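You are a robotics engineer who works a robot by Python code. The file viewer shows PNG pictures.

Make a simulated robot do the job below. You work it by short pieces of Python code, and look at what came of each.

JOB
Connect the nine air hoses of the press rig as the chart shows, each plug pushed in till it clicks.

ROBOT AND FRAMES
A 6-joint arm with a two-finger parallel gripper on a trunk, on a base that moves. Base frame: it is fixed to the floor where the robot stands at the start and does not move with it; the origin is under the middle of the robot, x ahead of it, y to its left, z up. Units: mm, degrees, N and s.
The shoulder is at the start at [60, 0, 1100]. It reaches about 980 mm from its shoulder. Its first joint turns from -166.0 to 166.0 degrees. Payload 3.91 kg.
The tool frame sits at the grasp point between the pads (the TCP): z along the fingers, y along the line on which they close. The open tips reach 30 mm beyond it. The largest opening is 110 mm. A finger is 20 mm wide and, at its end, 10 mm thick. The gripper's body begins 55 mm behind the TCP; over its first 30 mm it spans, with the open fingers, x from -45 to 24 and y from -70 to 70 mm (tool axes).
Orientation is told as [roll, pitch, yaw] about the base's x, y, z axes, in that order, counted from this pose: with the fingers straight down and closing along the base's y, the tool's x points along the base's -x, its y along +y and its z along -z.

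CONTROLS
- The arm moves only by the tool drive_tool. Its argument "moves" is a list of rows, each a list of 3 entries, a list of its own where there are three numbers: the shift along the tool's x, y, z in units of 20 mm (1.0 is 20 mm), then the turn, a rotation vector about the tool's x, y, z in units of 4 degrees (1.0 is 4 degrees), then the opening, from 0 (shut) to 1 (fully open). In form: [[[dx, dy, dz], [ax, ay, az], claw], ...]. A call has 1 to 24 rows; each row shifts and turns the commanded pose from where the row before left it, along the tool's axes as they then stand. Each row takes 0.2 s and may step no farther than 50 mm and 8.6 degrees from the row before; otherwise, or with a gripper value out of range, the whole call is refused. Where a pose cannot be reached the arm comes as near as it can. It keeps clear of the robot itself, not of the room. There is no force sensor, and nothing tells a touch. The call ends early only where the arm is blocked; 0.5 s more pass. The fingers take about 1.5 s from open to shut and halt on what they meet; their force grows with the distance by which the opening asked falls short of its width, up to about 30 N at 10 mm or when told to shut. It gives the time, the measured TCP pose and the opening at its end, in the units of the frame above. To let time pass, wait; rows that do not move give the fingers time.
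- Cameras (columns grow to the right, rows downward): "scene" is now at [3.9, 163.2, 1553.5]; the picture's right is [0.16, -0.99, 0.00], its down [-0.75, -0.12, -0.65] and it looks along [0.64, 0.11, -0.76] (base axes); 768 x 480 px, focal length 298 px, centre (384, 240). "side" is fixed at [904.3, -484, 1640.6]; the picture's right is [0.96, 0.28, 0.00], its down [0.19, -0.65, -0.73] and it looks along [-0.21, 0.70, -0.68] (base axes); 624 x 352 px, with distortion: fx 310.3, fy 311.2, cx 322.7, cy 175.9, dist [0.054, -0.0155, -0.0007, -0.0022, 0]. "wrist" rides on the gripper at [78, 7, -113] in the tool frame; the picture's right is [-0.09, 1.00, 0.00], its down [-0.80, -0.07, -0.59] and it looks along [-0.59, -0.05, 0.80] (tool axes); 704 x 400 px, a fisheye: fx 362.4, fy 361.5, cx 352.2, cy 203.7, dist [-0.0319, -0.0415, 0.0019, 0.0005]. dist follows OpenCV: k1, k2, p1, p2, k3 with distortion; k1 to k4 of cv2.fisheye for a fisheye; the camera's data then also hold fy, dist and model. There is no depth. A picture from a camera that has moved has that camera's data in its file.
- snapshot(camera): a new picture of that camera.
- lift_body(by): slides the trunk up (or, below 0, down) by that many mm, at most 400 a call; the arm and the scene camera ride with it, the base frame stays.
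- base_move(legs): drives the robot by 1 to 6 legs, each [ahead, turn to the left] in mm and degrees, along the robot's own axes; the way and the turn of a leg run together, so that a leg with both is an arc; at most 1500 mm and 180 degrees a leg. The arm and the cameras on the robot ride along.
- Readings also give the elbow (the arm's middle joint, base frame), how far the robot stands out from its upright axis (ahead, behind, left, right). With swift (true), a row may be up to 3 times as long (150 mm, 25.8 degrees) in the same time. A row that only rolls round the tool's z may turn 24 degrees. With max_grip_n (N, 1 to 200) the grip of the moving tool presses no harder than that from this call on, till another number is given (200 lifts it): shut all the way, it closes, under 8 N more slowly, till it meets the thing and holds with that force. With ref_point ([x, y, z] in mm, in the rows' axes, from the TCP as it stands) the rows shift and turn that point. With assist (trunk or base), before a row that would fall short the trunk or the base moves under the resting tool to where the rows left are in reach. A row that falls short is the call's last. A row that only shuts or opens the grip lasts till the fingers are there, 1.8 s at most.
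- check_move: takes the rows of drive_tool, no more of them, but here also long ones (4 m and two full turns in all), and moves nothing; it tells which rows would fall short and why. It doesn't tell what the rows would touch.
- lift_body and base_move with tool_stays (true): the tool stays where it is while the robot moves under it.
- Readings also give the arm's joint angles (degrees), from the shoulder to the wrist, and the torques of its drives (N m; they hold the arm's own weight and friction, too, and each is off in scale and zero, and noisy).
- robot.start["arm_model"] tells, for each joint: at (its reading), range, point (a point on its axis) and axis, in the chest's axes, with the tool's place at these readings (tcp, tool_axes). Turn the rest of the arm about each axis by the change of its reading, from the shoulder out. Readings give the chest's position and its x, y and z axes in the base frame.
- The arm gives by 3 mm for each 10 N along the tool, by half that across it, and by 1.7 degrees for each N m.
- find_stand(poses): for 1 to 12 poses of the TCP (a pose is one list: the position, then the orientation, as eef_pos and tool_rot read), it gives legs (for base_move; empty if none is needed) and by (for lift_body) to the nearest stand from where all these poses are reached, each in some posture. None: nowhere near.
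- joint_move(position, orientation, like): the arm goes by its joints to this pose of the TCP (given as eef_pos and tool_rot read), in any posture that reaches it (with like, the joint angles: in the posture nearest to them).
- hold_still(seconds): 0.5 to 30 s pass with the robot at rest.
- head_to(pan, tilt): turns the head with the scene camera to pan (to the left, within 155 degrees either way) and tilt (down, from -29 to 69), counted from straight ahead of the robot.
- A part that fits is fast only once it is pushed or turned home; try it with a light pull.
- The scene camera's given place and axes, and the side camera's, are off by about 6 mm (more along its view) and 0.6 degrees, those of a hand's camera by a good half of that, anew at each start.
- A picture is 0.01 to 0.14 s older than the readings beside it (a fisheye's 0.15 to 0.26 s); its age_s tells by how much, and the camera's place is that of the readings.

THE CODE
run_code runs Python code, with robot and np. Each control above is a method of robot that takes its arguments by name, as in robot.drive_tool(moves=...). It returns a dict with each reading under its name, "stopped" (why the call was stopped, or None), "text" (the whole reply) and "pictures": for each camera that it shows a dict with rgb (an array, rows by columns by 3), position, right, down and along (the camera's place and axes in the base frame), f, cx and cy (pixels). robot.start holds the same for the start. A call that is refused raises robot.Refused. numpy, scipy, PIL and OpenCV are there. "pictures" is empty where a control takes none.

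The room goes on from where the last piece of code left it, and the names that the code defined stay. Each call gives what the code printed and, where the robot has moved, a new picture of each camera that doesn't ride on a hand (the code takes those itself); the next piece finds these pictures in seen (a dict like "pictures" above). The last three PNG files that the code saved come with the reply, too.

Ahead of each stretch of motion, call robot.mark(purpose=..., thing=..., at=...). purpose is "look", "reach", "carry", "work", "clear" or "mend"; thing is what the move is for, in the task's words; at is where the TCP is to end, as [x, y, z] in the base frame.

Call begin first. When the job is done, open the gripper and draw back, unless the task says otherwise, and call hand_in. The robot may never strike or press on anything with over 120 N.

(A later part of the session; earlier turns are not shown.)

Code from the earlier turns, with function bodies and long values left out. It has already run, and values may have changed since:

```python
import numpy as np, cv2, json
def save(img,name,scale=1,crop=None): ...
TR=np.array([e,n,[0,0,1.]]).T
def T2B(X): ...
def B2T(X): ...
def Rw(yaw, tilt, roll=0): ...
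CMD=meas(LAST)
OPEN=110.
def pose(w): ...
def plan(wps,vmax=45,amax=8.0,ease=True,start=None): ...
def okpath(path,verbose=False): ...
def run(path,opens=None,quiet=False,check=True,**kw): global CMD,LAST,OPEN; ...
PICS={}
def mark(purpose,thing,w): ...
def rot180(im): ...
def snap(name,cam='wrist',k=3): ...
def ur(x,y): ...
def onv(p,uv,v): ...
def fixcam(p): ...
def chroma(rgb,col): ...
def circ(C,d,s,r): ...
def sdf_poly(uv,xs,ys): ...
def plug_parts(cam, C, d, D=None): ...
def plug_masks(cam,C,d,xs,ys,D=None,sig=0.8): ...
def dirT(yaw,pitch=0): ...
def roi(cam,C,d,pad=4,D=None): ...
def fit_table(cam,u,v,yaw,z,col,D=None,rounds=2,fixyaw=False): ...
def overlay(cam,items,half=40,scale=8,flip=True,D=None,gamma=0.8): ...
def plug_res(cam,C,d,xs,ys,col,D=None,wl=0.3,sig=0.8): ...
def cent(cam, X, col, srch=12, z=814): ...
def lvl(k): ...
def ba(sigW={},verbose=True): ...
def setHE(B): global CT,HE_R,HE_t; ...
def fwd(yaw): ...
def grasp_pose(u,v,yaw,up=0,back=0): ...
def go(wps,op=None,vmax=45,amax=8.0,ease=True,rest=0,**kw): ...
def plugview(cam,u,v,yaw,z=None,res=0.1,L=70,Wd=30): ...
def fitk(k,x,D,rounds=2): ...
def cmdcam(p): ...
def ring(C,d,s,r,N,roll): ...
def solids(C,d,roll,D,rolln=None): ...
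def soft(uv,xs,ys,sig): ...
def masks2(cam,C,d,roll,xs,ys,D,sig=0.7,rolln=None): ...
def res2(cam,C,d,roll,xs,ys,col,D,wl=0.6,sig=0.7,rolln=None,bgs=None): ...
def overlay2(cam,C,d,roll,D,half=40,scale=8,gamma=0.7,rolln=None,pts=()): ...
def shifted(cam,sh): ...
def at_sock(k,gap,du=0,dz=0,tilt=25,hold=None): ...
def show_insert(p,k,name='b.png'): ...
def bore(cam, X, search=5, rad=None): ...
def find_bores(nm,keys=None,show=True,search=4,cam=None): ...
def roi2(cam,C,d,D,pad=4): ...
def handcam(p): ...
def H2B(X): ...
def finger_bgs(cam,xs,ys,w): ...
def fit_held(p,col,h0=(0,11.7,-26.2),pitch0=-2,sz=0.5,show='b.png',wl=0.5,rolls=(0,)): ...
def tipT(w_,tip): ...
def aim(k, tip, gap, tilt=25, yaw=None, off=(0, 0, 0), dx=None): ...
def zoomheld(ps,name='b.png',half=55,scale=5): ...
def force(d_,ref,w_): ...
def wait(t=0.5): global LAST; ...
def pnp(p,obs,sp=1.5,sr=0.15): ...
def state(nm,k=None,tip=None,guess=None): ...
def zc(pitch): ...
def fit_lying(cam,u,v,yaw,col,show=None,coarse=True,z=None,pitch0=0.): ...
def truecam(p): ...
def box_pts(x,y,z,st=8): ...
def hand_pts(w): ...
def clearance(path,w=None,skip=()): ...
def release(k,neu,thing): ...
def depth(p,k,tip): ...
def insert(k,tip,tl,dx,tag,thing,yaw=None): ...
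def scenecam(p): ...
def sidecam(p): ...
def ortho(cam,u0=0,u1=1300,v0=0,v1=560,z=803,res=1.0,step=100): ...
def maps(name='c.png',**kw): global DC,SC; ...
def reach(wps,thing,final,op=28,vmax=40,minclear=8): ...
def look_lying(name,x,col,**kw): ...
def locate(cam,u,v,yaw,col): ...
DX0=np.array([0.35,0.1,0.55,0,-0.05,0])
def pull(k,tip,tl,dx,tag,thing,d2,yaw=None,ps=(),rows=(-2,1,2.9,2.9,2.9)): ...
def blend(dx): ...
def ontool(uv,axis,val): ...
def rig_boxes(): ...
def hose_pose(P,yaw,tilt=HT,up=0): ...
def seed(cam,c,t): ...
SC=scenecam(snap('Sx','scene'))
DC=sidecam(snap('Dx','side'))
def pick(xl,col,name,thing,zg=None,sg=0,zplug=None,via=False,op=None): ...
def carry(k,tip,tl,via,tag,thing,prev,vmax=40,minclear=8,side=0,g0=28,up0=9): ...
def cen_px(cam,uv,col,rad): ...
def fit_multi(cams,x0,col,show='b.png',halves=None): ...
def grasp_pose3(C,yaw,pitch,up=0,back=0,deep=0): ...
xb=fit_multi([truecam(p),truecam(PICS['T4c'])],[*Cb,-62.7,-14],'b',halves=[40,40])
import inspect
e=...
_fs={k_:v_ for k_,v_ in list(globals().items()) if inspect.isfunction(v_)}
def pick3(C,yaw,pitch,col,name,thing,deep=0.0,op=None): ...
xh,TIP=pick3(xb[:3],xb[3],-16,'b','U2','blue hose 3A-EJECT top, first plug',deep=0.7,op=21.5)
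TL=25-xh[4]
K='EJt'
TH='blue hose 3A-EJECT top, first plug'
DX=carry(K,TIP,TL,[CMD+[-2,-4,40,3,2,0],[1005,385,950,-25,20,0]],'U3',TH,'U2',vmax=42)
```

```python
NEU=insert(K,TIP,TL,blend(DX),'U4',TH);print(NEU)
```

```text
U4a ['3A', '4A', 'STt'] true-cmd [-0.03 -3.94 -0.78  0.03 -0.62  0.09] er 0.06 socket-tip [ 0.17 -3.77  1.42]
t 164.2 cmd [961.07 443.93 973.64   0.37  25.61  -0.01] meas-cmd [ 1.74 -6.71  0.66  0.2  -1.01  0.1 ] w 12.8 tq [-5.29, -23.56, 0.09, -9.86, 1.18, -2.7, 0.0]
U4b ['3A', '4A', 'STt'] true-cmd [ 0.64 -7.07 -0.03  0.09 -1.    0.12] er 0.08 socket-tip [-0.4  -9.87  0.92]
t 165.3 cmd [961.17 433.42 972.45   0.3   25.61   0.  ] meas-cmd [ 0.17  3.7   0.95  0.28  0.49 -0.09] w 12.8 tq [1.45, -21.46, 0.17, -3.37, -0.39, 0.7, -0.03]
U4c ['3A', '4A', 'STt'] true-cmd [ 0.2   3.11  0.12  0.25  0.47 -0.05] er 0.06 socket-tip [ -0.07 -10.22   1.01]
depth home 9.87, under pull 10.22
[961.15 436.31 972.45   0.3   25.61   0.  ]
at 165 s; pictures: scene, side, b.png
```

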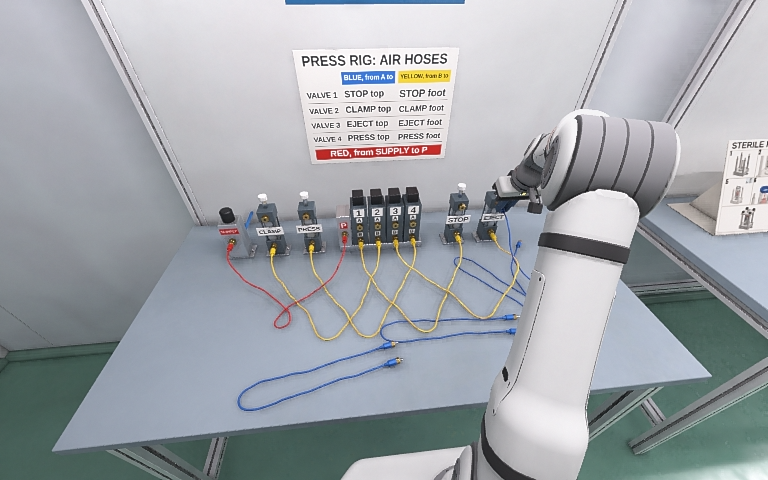

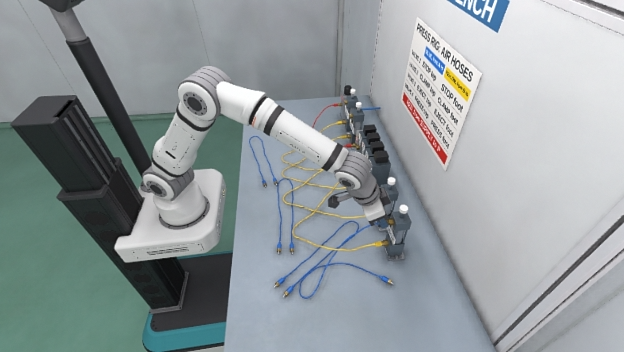

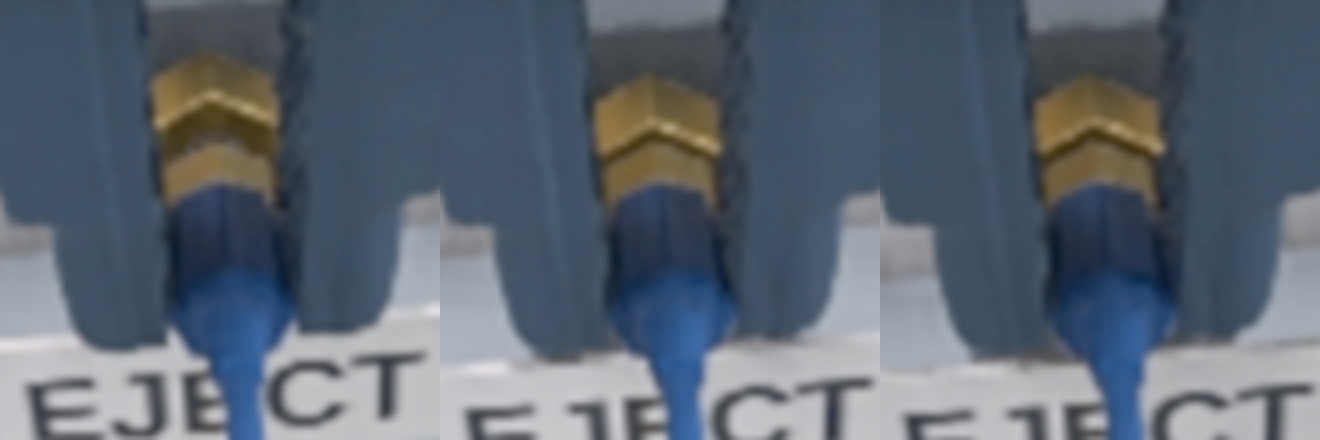

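```python
maps(u0=700,u1=1300,v0=80,v1=520,res=0.6)
x=locate(SC,1058,442,-18,'b');x2=locate(DC,1058,442,-18,'b')
p=PICS['U3'];xl0=fit_lying(truecam(p),*x,'b',show='b.png');print(xl0)
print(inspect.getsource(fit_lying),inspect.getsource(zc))
```

```text
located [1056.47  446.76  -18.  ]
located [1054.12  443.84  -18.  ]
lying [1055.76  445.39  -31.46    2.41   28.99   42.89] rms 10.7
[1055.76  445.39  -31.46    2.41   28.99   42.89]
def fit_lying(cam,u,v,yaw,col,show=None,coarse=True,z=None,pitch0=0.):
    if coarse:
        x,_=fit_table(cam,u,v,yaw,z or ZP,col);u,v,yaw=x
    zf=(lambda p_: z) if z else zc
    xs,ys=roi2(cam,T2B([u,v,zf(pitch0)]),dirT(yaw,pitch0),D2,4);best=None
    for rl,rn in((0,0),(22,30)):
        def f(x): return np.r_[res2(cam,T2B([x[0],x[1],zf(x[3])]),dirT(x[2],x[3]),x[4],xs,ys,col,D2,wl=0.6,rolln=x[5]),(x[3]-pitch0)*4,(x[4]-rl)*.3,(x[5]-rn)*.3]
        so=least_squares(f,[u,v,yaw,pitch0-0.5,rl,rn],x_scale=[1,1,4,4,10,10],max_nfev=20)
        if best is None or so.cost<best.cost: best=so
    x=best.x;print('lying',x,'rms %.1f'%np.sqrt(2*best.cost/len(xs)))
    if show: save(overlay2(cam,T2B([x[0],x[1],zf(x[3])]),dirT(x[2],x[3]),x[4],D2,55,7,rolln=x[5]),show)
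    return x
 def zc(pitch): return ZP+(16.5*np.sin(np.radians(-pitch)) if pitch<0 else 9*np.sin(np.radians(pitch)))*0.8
at 165 s; pictures: c.png, b.png
```

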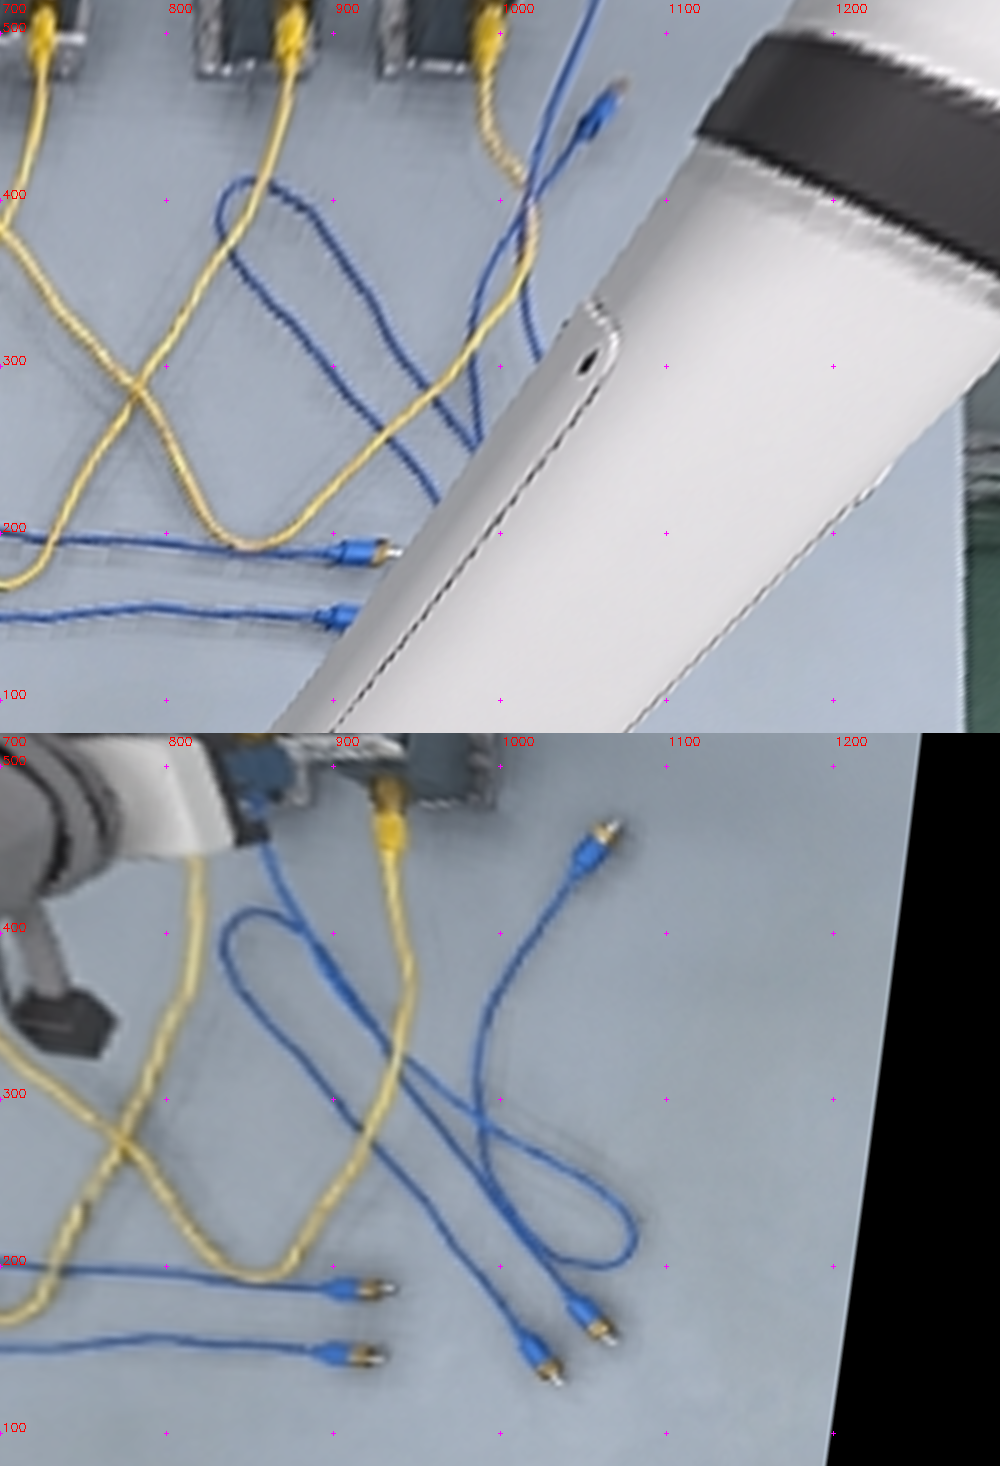

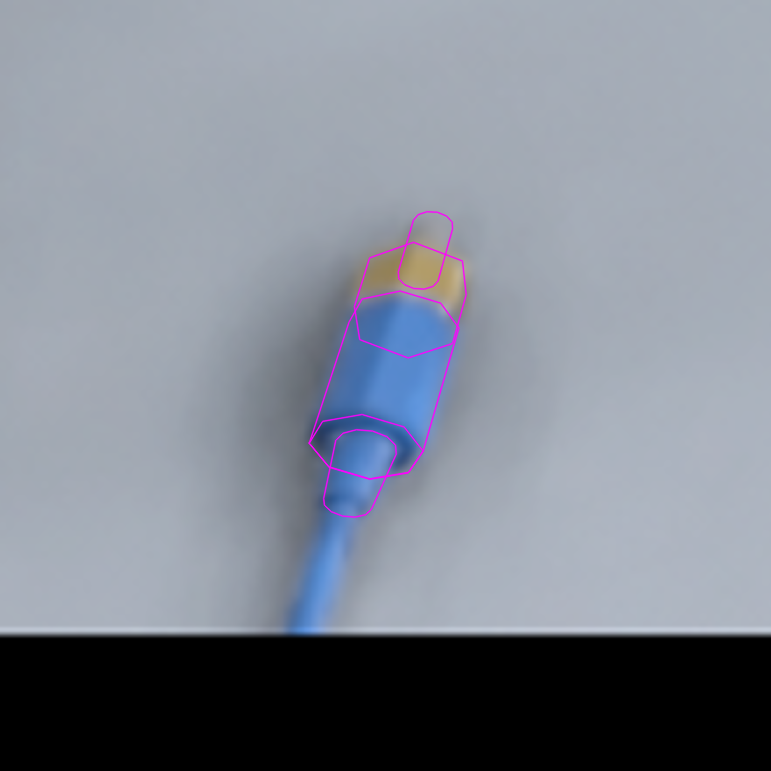

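```python
x=np.array([1055.8,445.2,-32.0]);TH2='blue hose 3A-EJECT top, second plug'
print(clearance([grasp_pose(*x)],28),clearance([grasp_pose(*x,up=28,back=8)],28))
wps=[NEU+[0,-18,30,0,0,0],[1010,402,1000,-12,25,0],[1048,412,930,-28,25,0],grasp_pose(*x,up=28,back=8)]
pth=plan(wps,45,start=NEU);print(clearance(pth[1:],28),okpath(pth,True))
```

```text
([('EJlab', 13.7), ('plugEJf', 20.6), ('EJ', 25.0)], 0.6) ([('EJlab', 21.4), ('EJ', 26.5), ('EJt', 28.2)], 28.6)
rows 8 qmin [ 26.74  26.22  85.65  -2.54  27.9  -36.77] qmax [31.05 40.73 87.57 16.54 43.83  4.84] dq [2.06 3.77 1.36 4.33 4.56 9.6 ] err 0.0
([('EJlab', 21.4), ('EJ', 26.5), ('EJt', 28.2)], 28.6) True
at 165 s; pictures: none, as the robot has not moved
```

```python
release(K,NEU,TH)
reach(wps,TH2,grasp_pose(*x),vmax=45)
xl=look_lying('V1',x,'b')
```

```text
clear ([('plugEJt', 11.4), ('EJlab', 21.4), ('EJ', 26.5)], 28.6) rows 8
t 168.3 cmd [1045.41  428.58  859.    -32.     25.      0.  ] meas-cmd [ 1.11  1.61 -2.2  -0.09  0.2   0.18] w 27.8 tq [-0.61, -26.31, 0.16, -5.4, 0.07, -0.47, -0.09]
V1 [] true-cmd [ 1.11  1.61 -2.2  -0.09  0.2   0.18] er 9.00 
lying [1056.82  448.01  -38.76    0.68  -16.33  -14.73] rms 8.9
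at 168 s; pictures: scene, side, b.png, a.png
```

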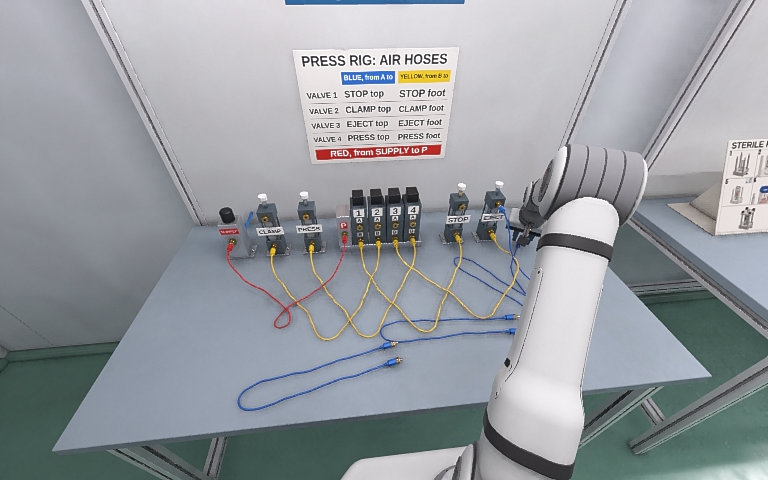

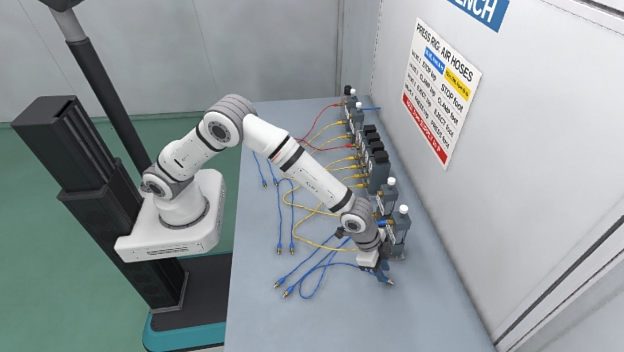

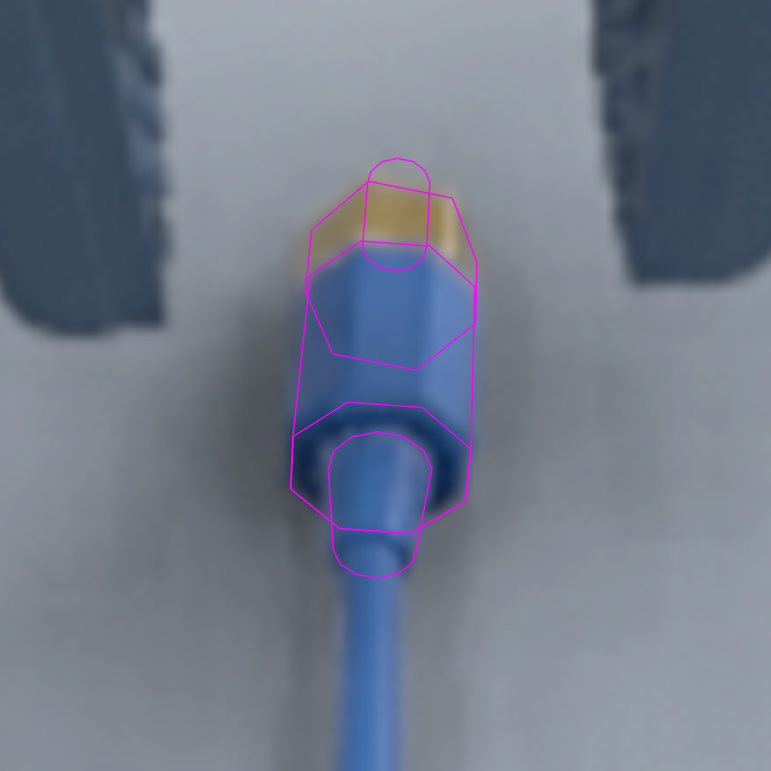

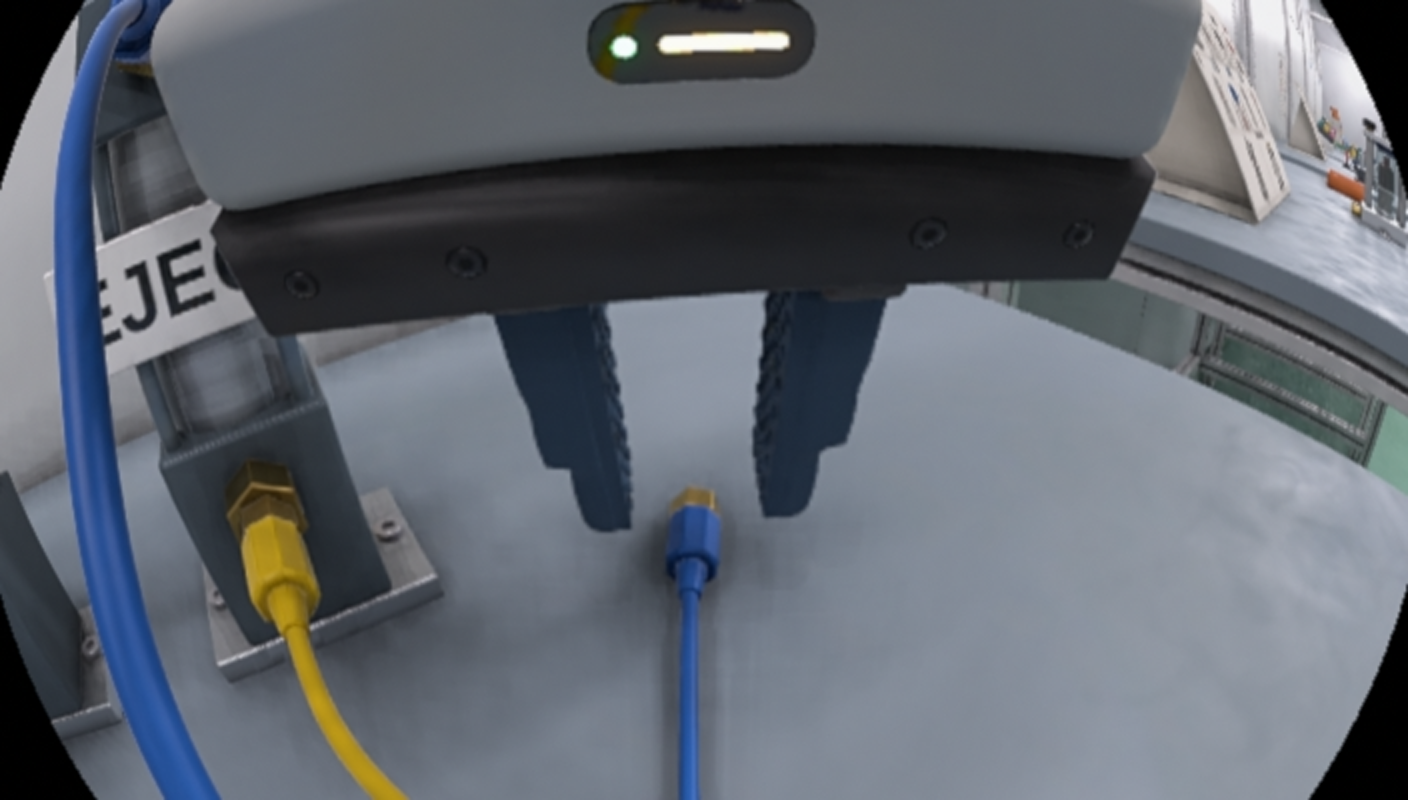

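```python
xl[:3]=[1056.5,447.2,-37.5]
c_=clearance([grasp_pose(*xl[:3])],28);print(c_)
assert c_[0][0][1]>7
xh,TIP=pick(xl,'b','V2',TH2);TL=25-xh[4];print(TIP,TL)
```

```text
([('plugEJt', 3.9), ('EJlab', 9.6), ('plugEJf', 19.6)], 0.6)
Traceback (most recent call last):
  File "code87", line 3, in <module>
    assert c_[0][0][1]>7
           ^^^^^^^^^^^^^
AssertionError
at 168 s; pictures: none, as the robot has not moved
```

```python
for yw in (-28,-30,-32,-34,-36):
    G=grasp_pose(xl[0],xl[1],yw)-DX0*[1,1,0,0,0,0]
    print(yw,clearance([G],28),clearance(plan([G],14),28))
H=hand_pts(28);P,R=pose(grasp_pose(xl[0],xl[1],-37.5));X=B2T(H@R.T+P);lo,hi=rig_boxes()['plugEJt']
d_=np.linalg.norm(np.maximum(np.maximum(np.array(lo)-X,X-np.array(hi)),0),axis=1); i=d_.argmin(); print(H[i],X[i])
```

```text
-28 ([('plugEJt', 14.7), ('EJlab', 15.2), ('plugEJf', 22.6)], 0.6) ([('plugEJt', 12.1), ('EJlab', 15.2), ('plugEJf', 22.6)], 0.6)
-30 ([('EJlab', 13.6), ('plugEJt', 13.9), ('plugEJf', 21.3)], 0.6) ([('plugEJt', 11.7), ('EJlab', 13.6), ('plugEJf', 21.3)], 0.6)
-32 ([('plugEJt', 11.0), ('EJlab', 12.1), ('plugEJf', 20.4)], 0.6) ([('plugEJt', 11.0), ('EJlab', 12.1), ('plugEJf', 20.4)], 0.6)
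-34 ([('plugEJt', 8.1), ('EJlab', 10.9), ('plugEJf', 19.9)], 0.6) ([('plugEJt', 8.1), ('EJlab', 10.9), ('plugEJf', 19.9)], 0.6)
-36 ([('plugEJt', 5.3), ('EJlab', 9.9), ('plugEJf', 19.6)], 0.6) ([('plugEJt', 5.3), ('EJlab', 9.9), ('plugEJf', 19.6)], 0.6)
[   0.   55. -130.] [972.36 427.89 948.82]
at 168 s; pictures: none, as the robot has not moved
```

```python
xl[2]=-33
xh,TIP=pick(xl,'b','V2',TH2);TL=25-xh[4];print(TIP,TL);save(rot180(PICS['V2']['rgb']),'a.png',2)
```

```text
clear ([('plugEJt', 9.5), ('EJlab', 11.5), ('plugEJf', 20.1)], 0.6)
t 170.3 cmd [1049.83  437.37  831.    -33.     25.      0.  ] meas-cmd [ 1.    0.2  -0.4  -0.03  0.1   0.09] w 11.8 tq [-1.67, -25.73, -0.06, -4.92, 0.2, -0.25, -0.05]
V2 [] true-cmd [ 1.    0.2  -0.4  -0.03  0.1   0.09] er 9.00 
held: C [  0.27  12.07 -25.92] yaw,pitch [0.39 2.06] roll [24.26 40.83] tip [  0.09  37.55 -25.01] rms 7.1
range shifts -0.1 -0.7 tip [  0.75  37.22 -24.97]
[  0.75  37.22 -24.97] 22.937917410072686
at 170 s; pictures: scene, side, b.png, a.png
```

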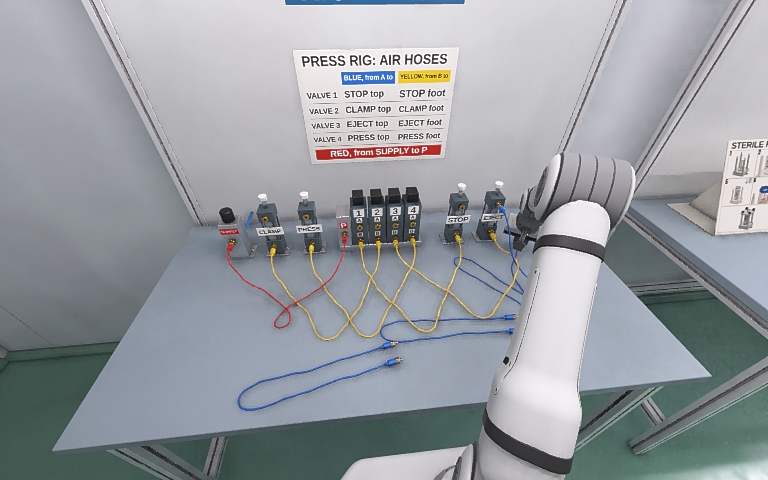

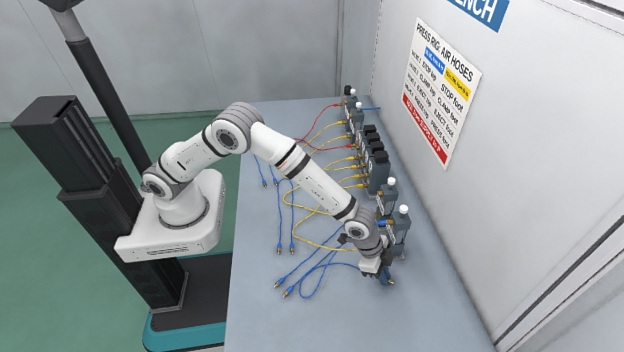

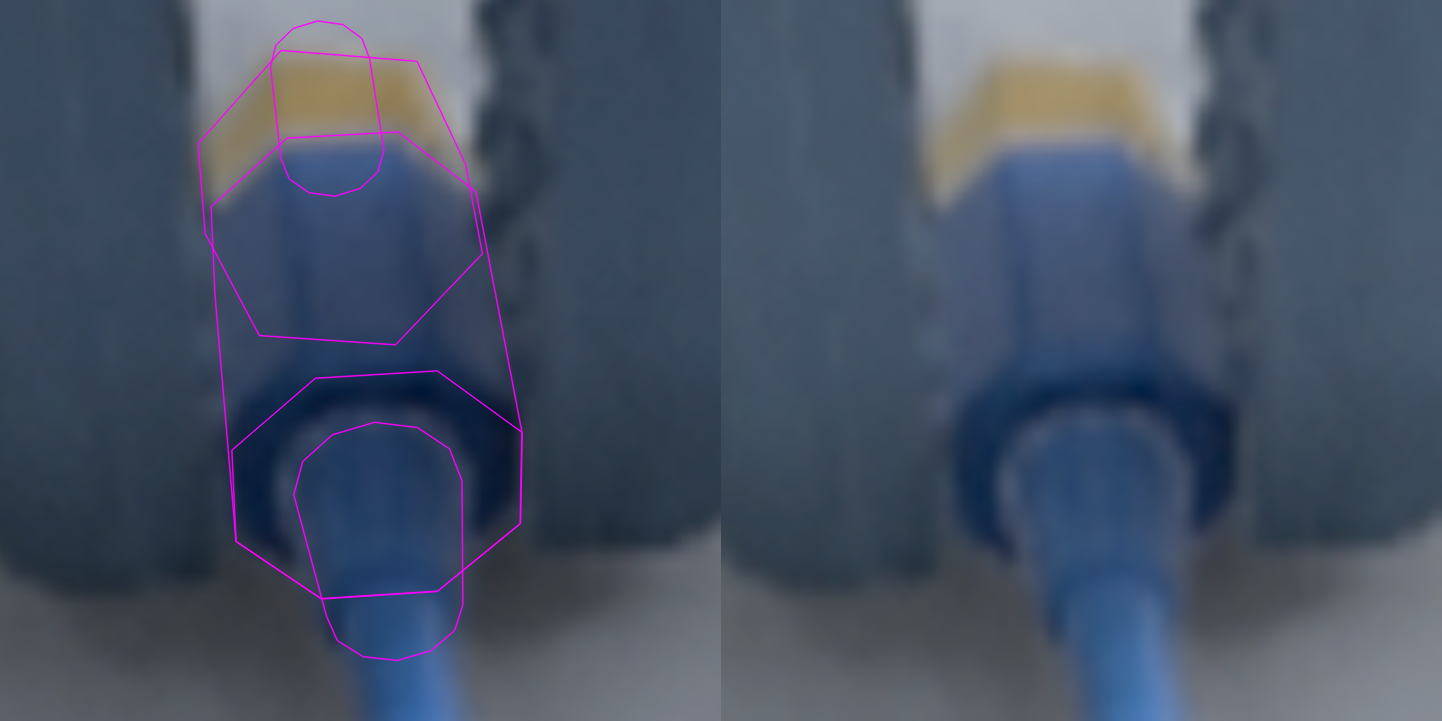

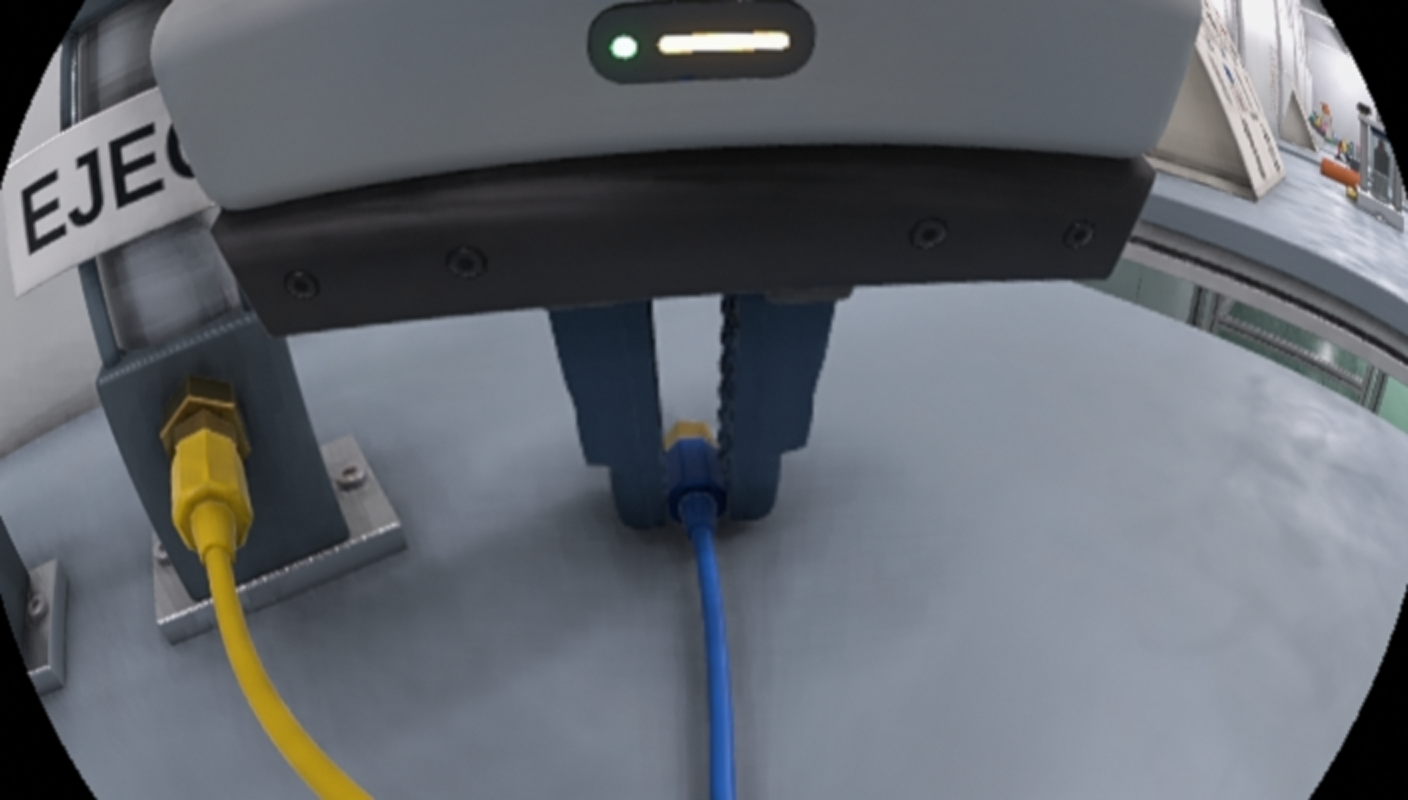

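```python
TIP=np.array([0.75,37.3,-25.6]);TL=24.2;K='3A'
wps=[CMD+[6,-10,45,4,0,0],[1040,368,965,-14,25,0],[960,342,992,-3,25,0],[860,345,985,0,25,0],[790,360,968,0,24.5,0]]
pth=plan(wps,42);print(clearance(pth),len(pth))
mark('carry',TH2,aim(K,TIP,0,TL))
go(wps,vmax=42)
maps(u0=500,u1=1200,v0=80,v1=560,res=0.7)
p=snap('V2b');save(rot180(p['rgb']),'a.png',2)
save(cv2.resize(DC['rgb'][130:330,250:450],None,fx=5,fy=5,interpolation=cv2.INTER_CUBIC),'b.png')
```

```text
([('plugEJt', 15.6), ('EJlab', 16.2), ('EJ', 28.5)], 18.5) 12
t 173.2 cmd [790.  360.  968.    0.   24.5   0. ] meas-cmd [-1.47 -1.05 -2.   -0.17 -0.1   0.  ] w 11.8 tq [-0.89, -17.12, 0.1, -5.68, 0.01, -0.47, 0.02]
at 173 s; pictures: scene, side, c.png, a.png, b.png
```

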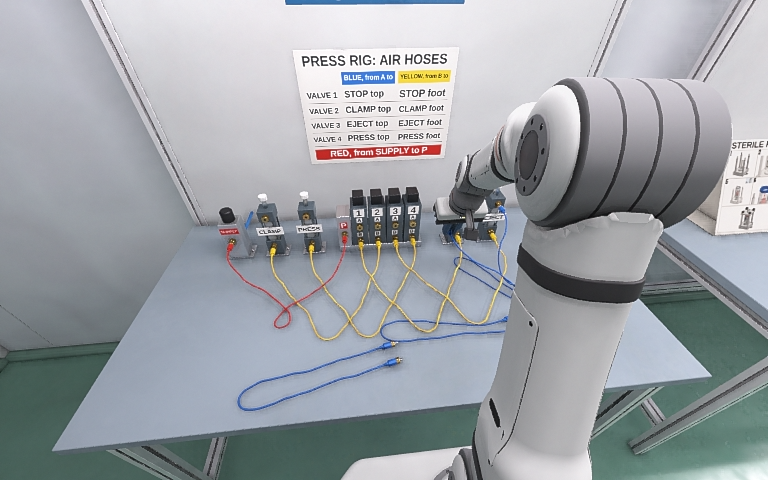

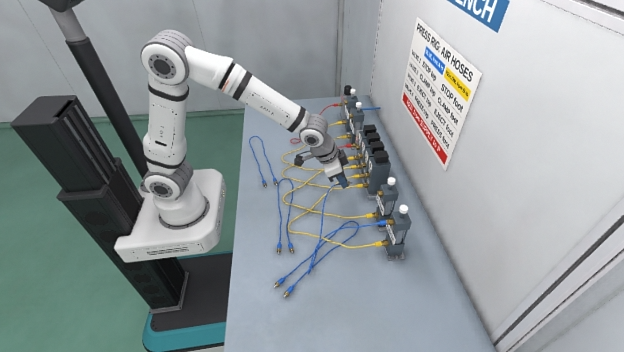

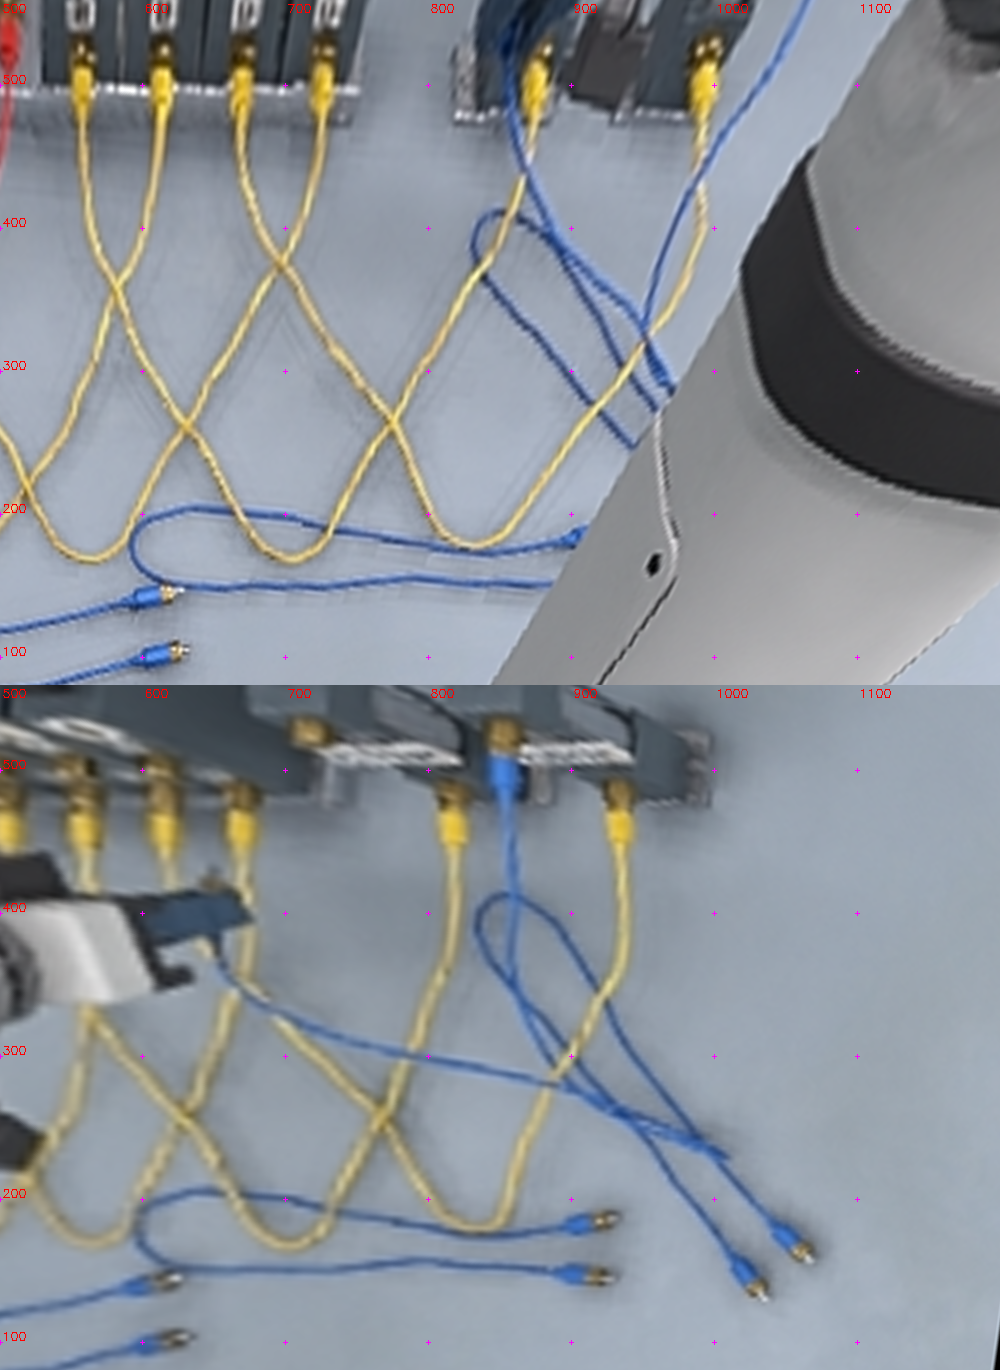

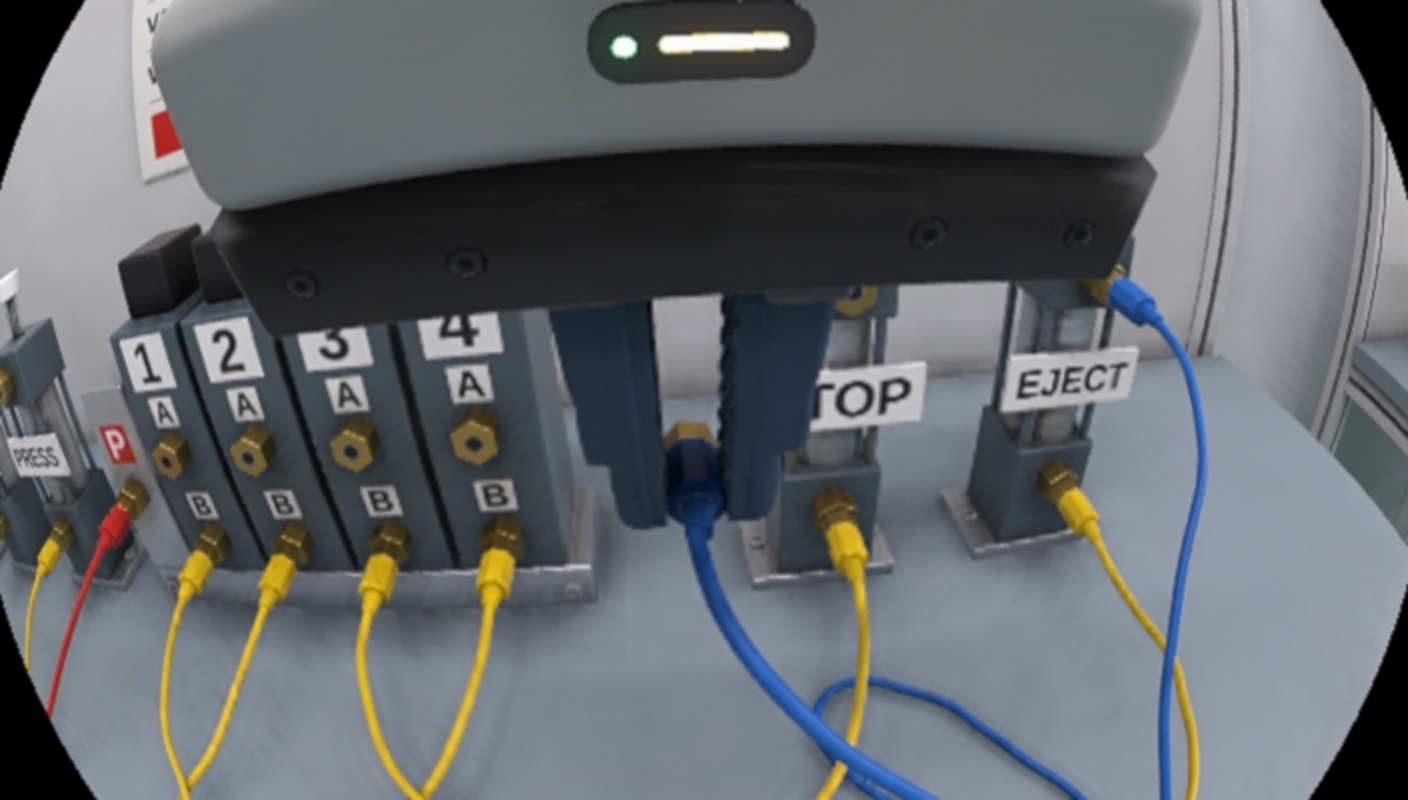

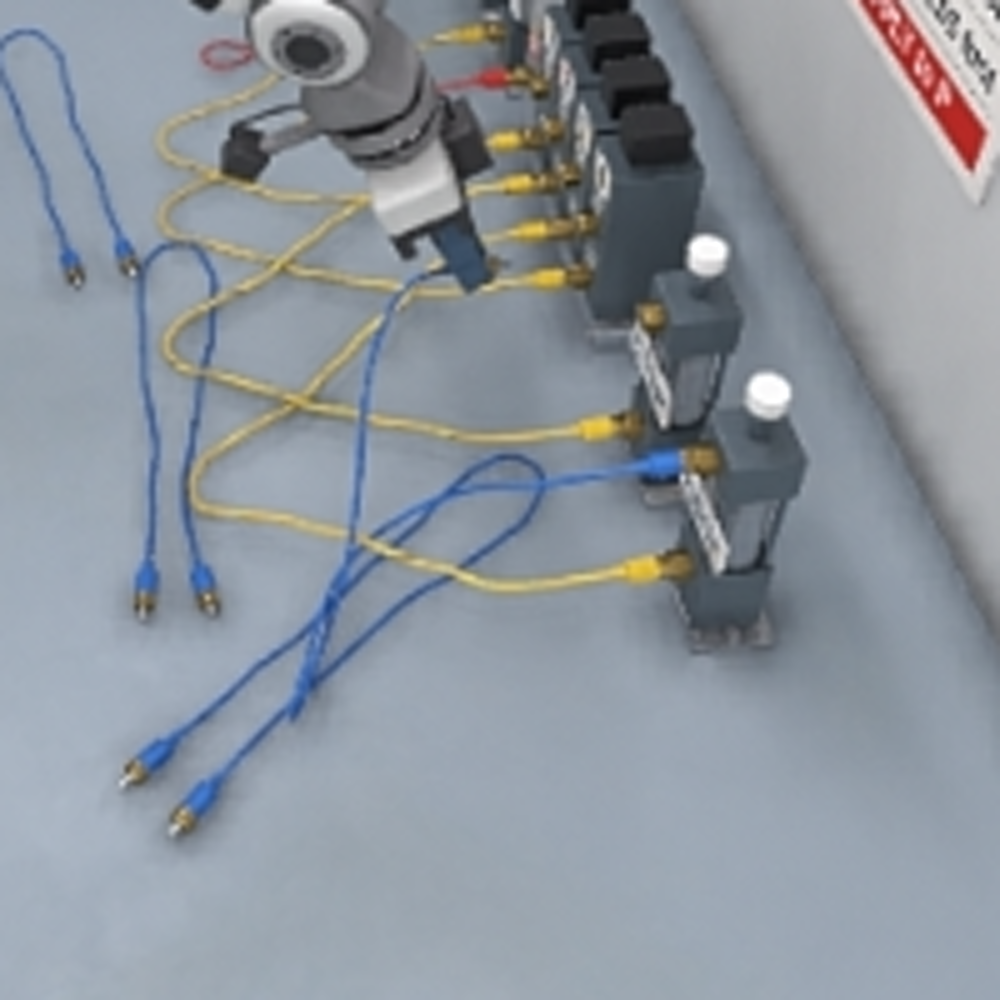

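```python
DX=carry(K,TIP,TL,[[710,378,950,0,24.3,0]],'V3',TH2,'V2',vmax=36)
maps('b.png',u0=500,u1=1200,v0=80,v1=560,res=0.7)
```

```text
clear ([('3A', 22.6), ('valves', 36.6), ('2A', 39.4)], 93.5) seated ([('3A', 6.1), ('valves', 20.1), ('2A', 33.2)], 94.0) rows 7
t 175.1 cmd [660.24 417.95 923.95   0.3   24.25   0.  ] meas-cmd [-1.17  2.01 -0.65  0.19  0.05  0.36] w 11.8 tq [-0.71, -21.86, 0.02, -5.28, -0.05, -0.48, 0.06]
V3 ['PRt', '1A', '2A', '4A', 'STt'] true-cmd [-0.88  0.47 -0.61  0.09  0.09  0.38] er 0.13 socket-tip [1.43 6.56 1.08]
bore seen-expected [ 0.05 -0.25]
at 175 s; pictures: scene, side, a.png, c.png, b.png
```

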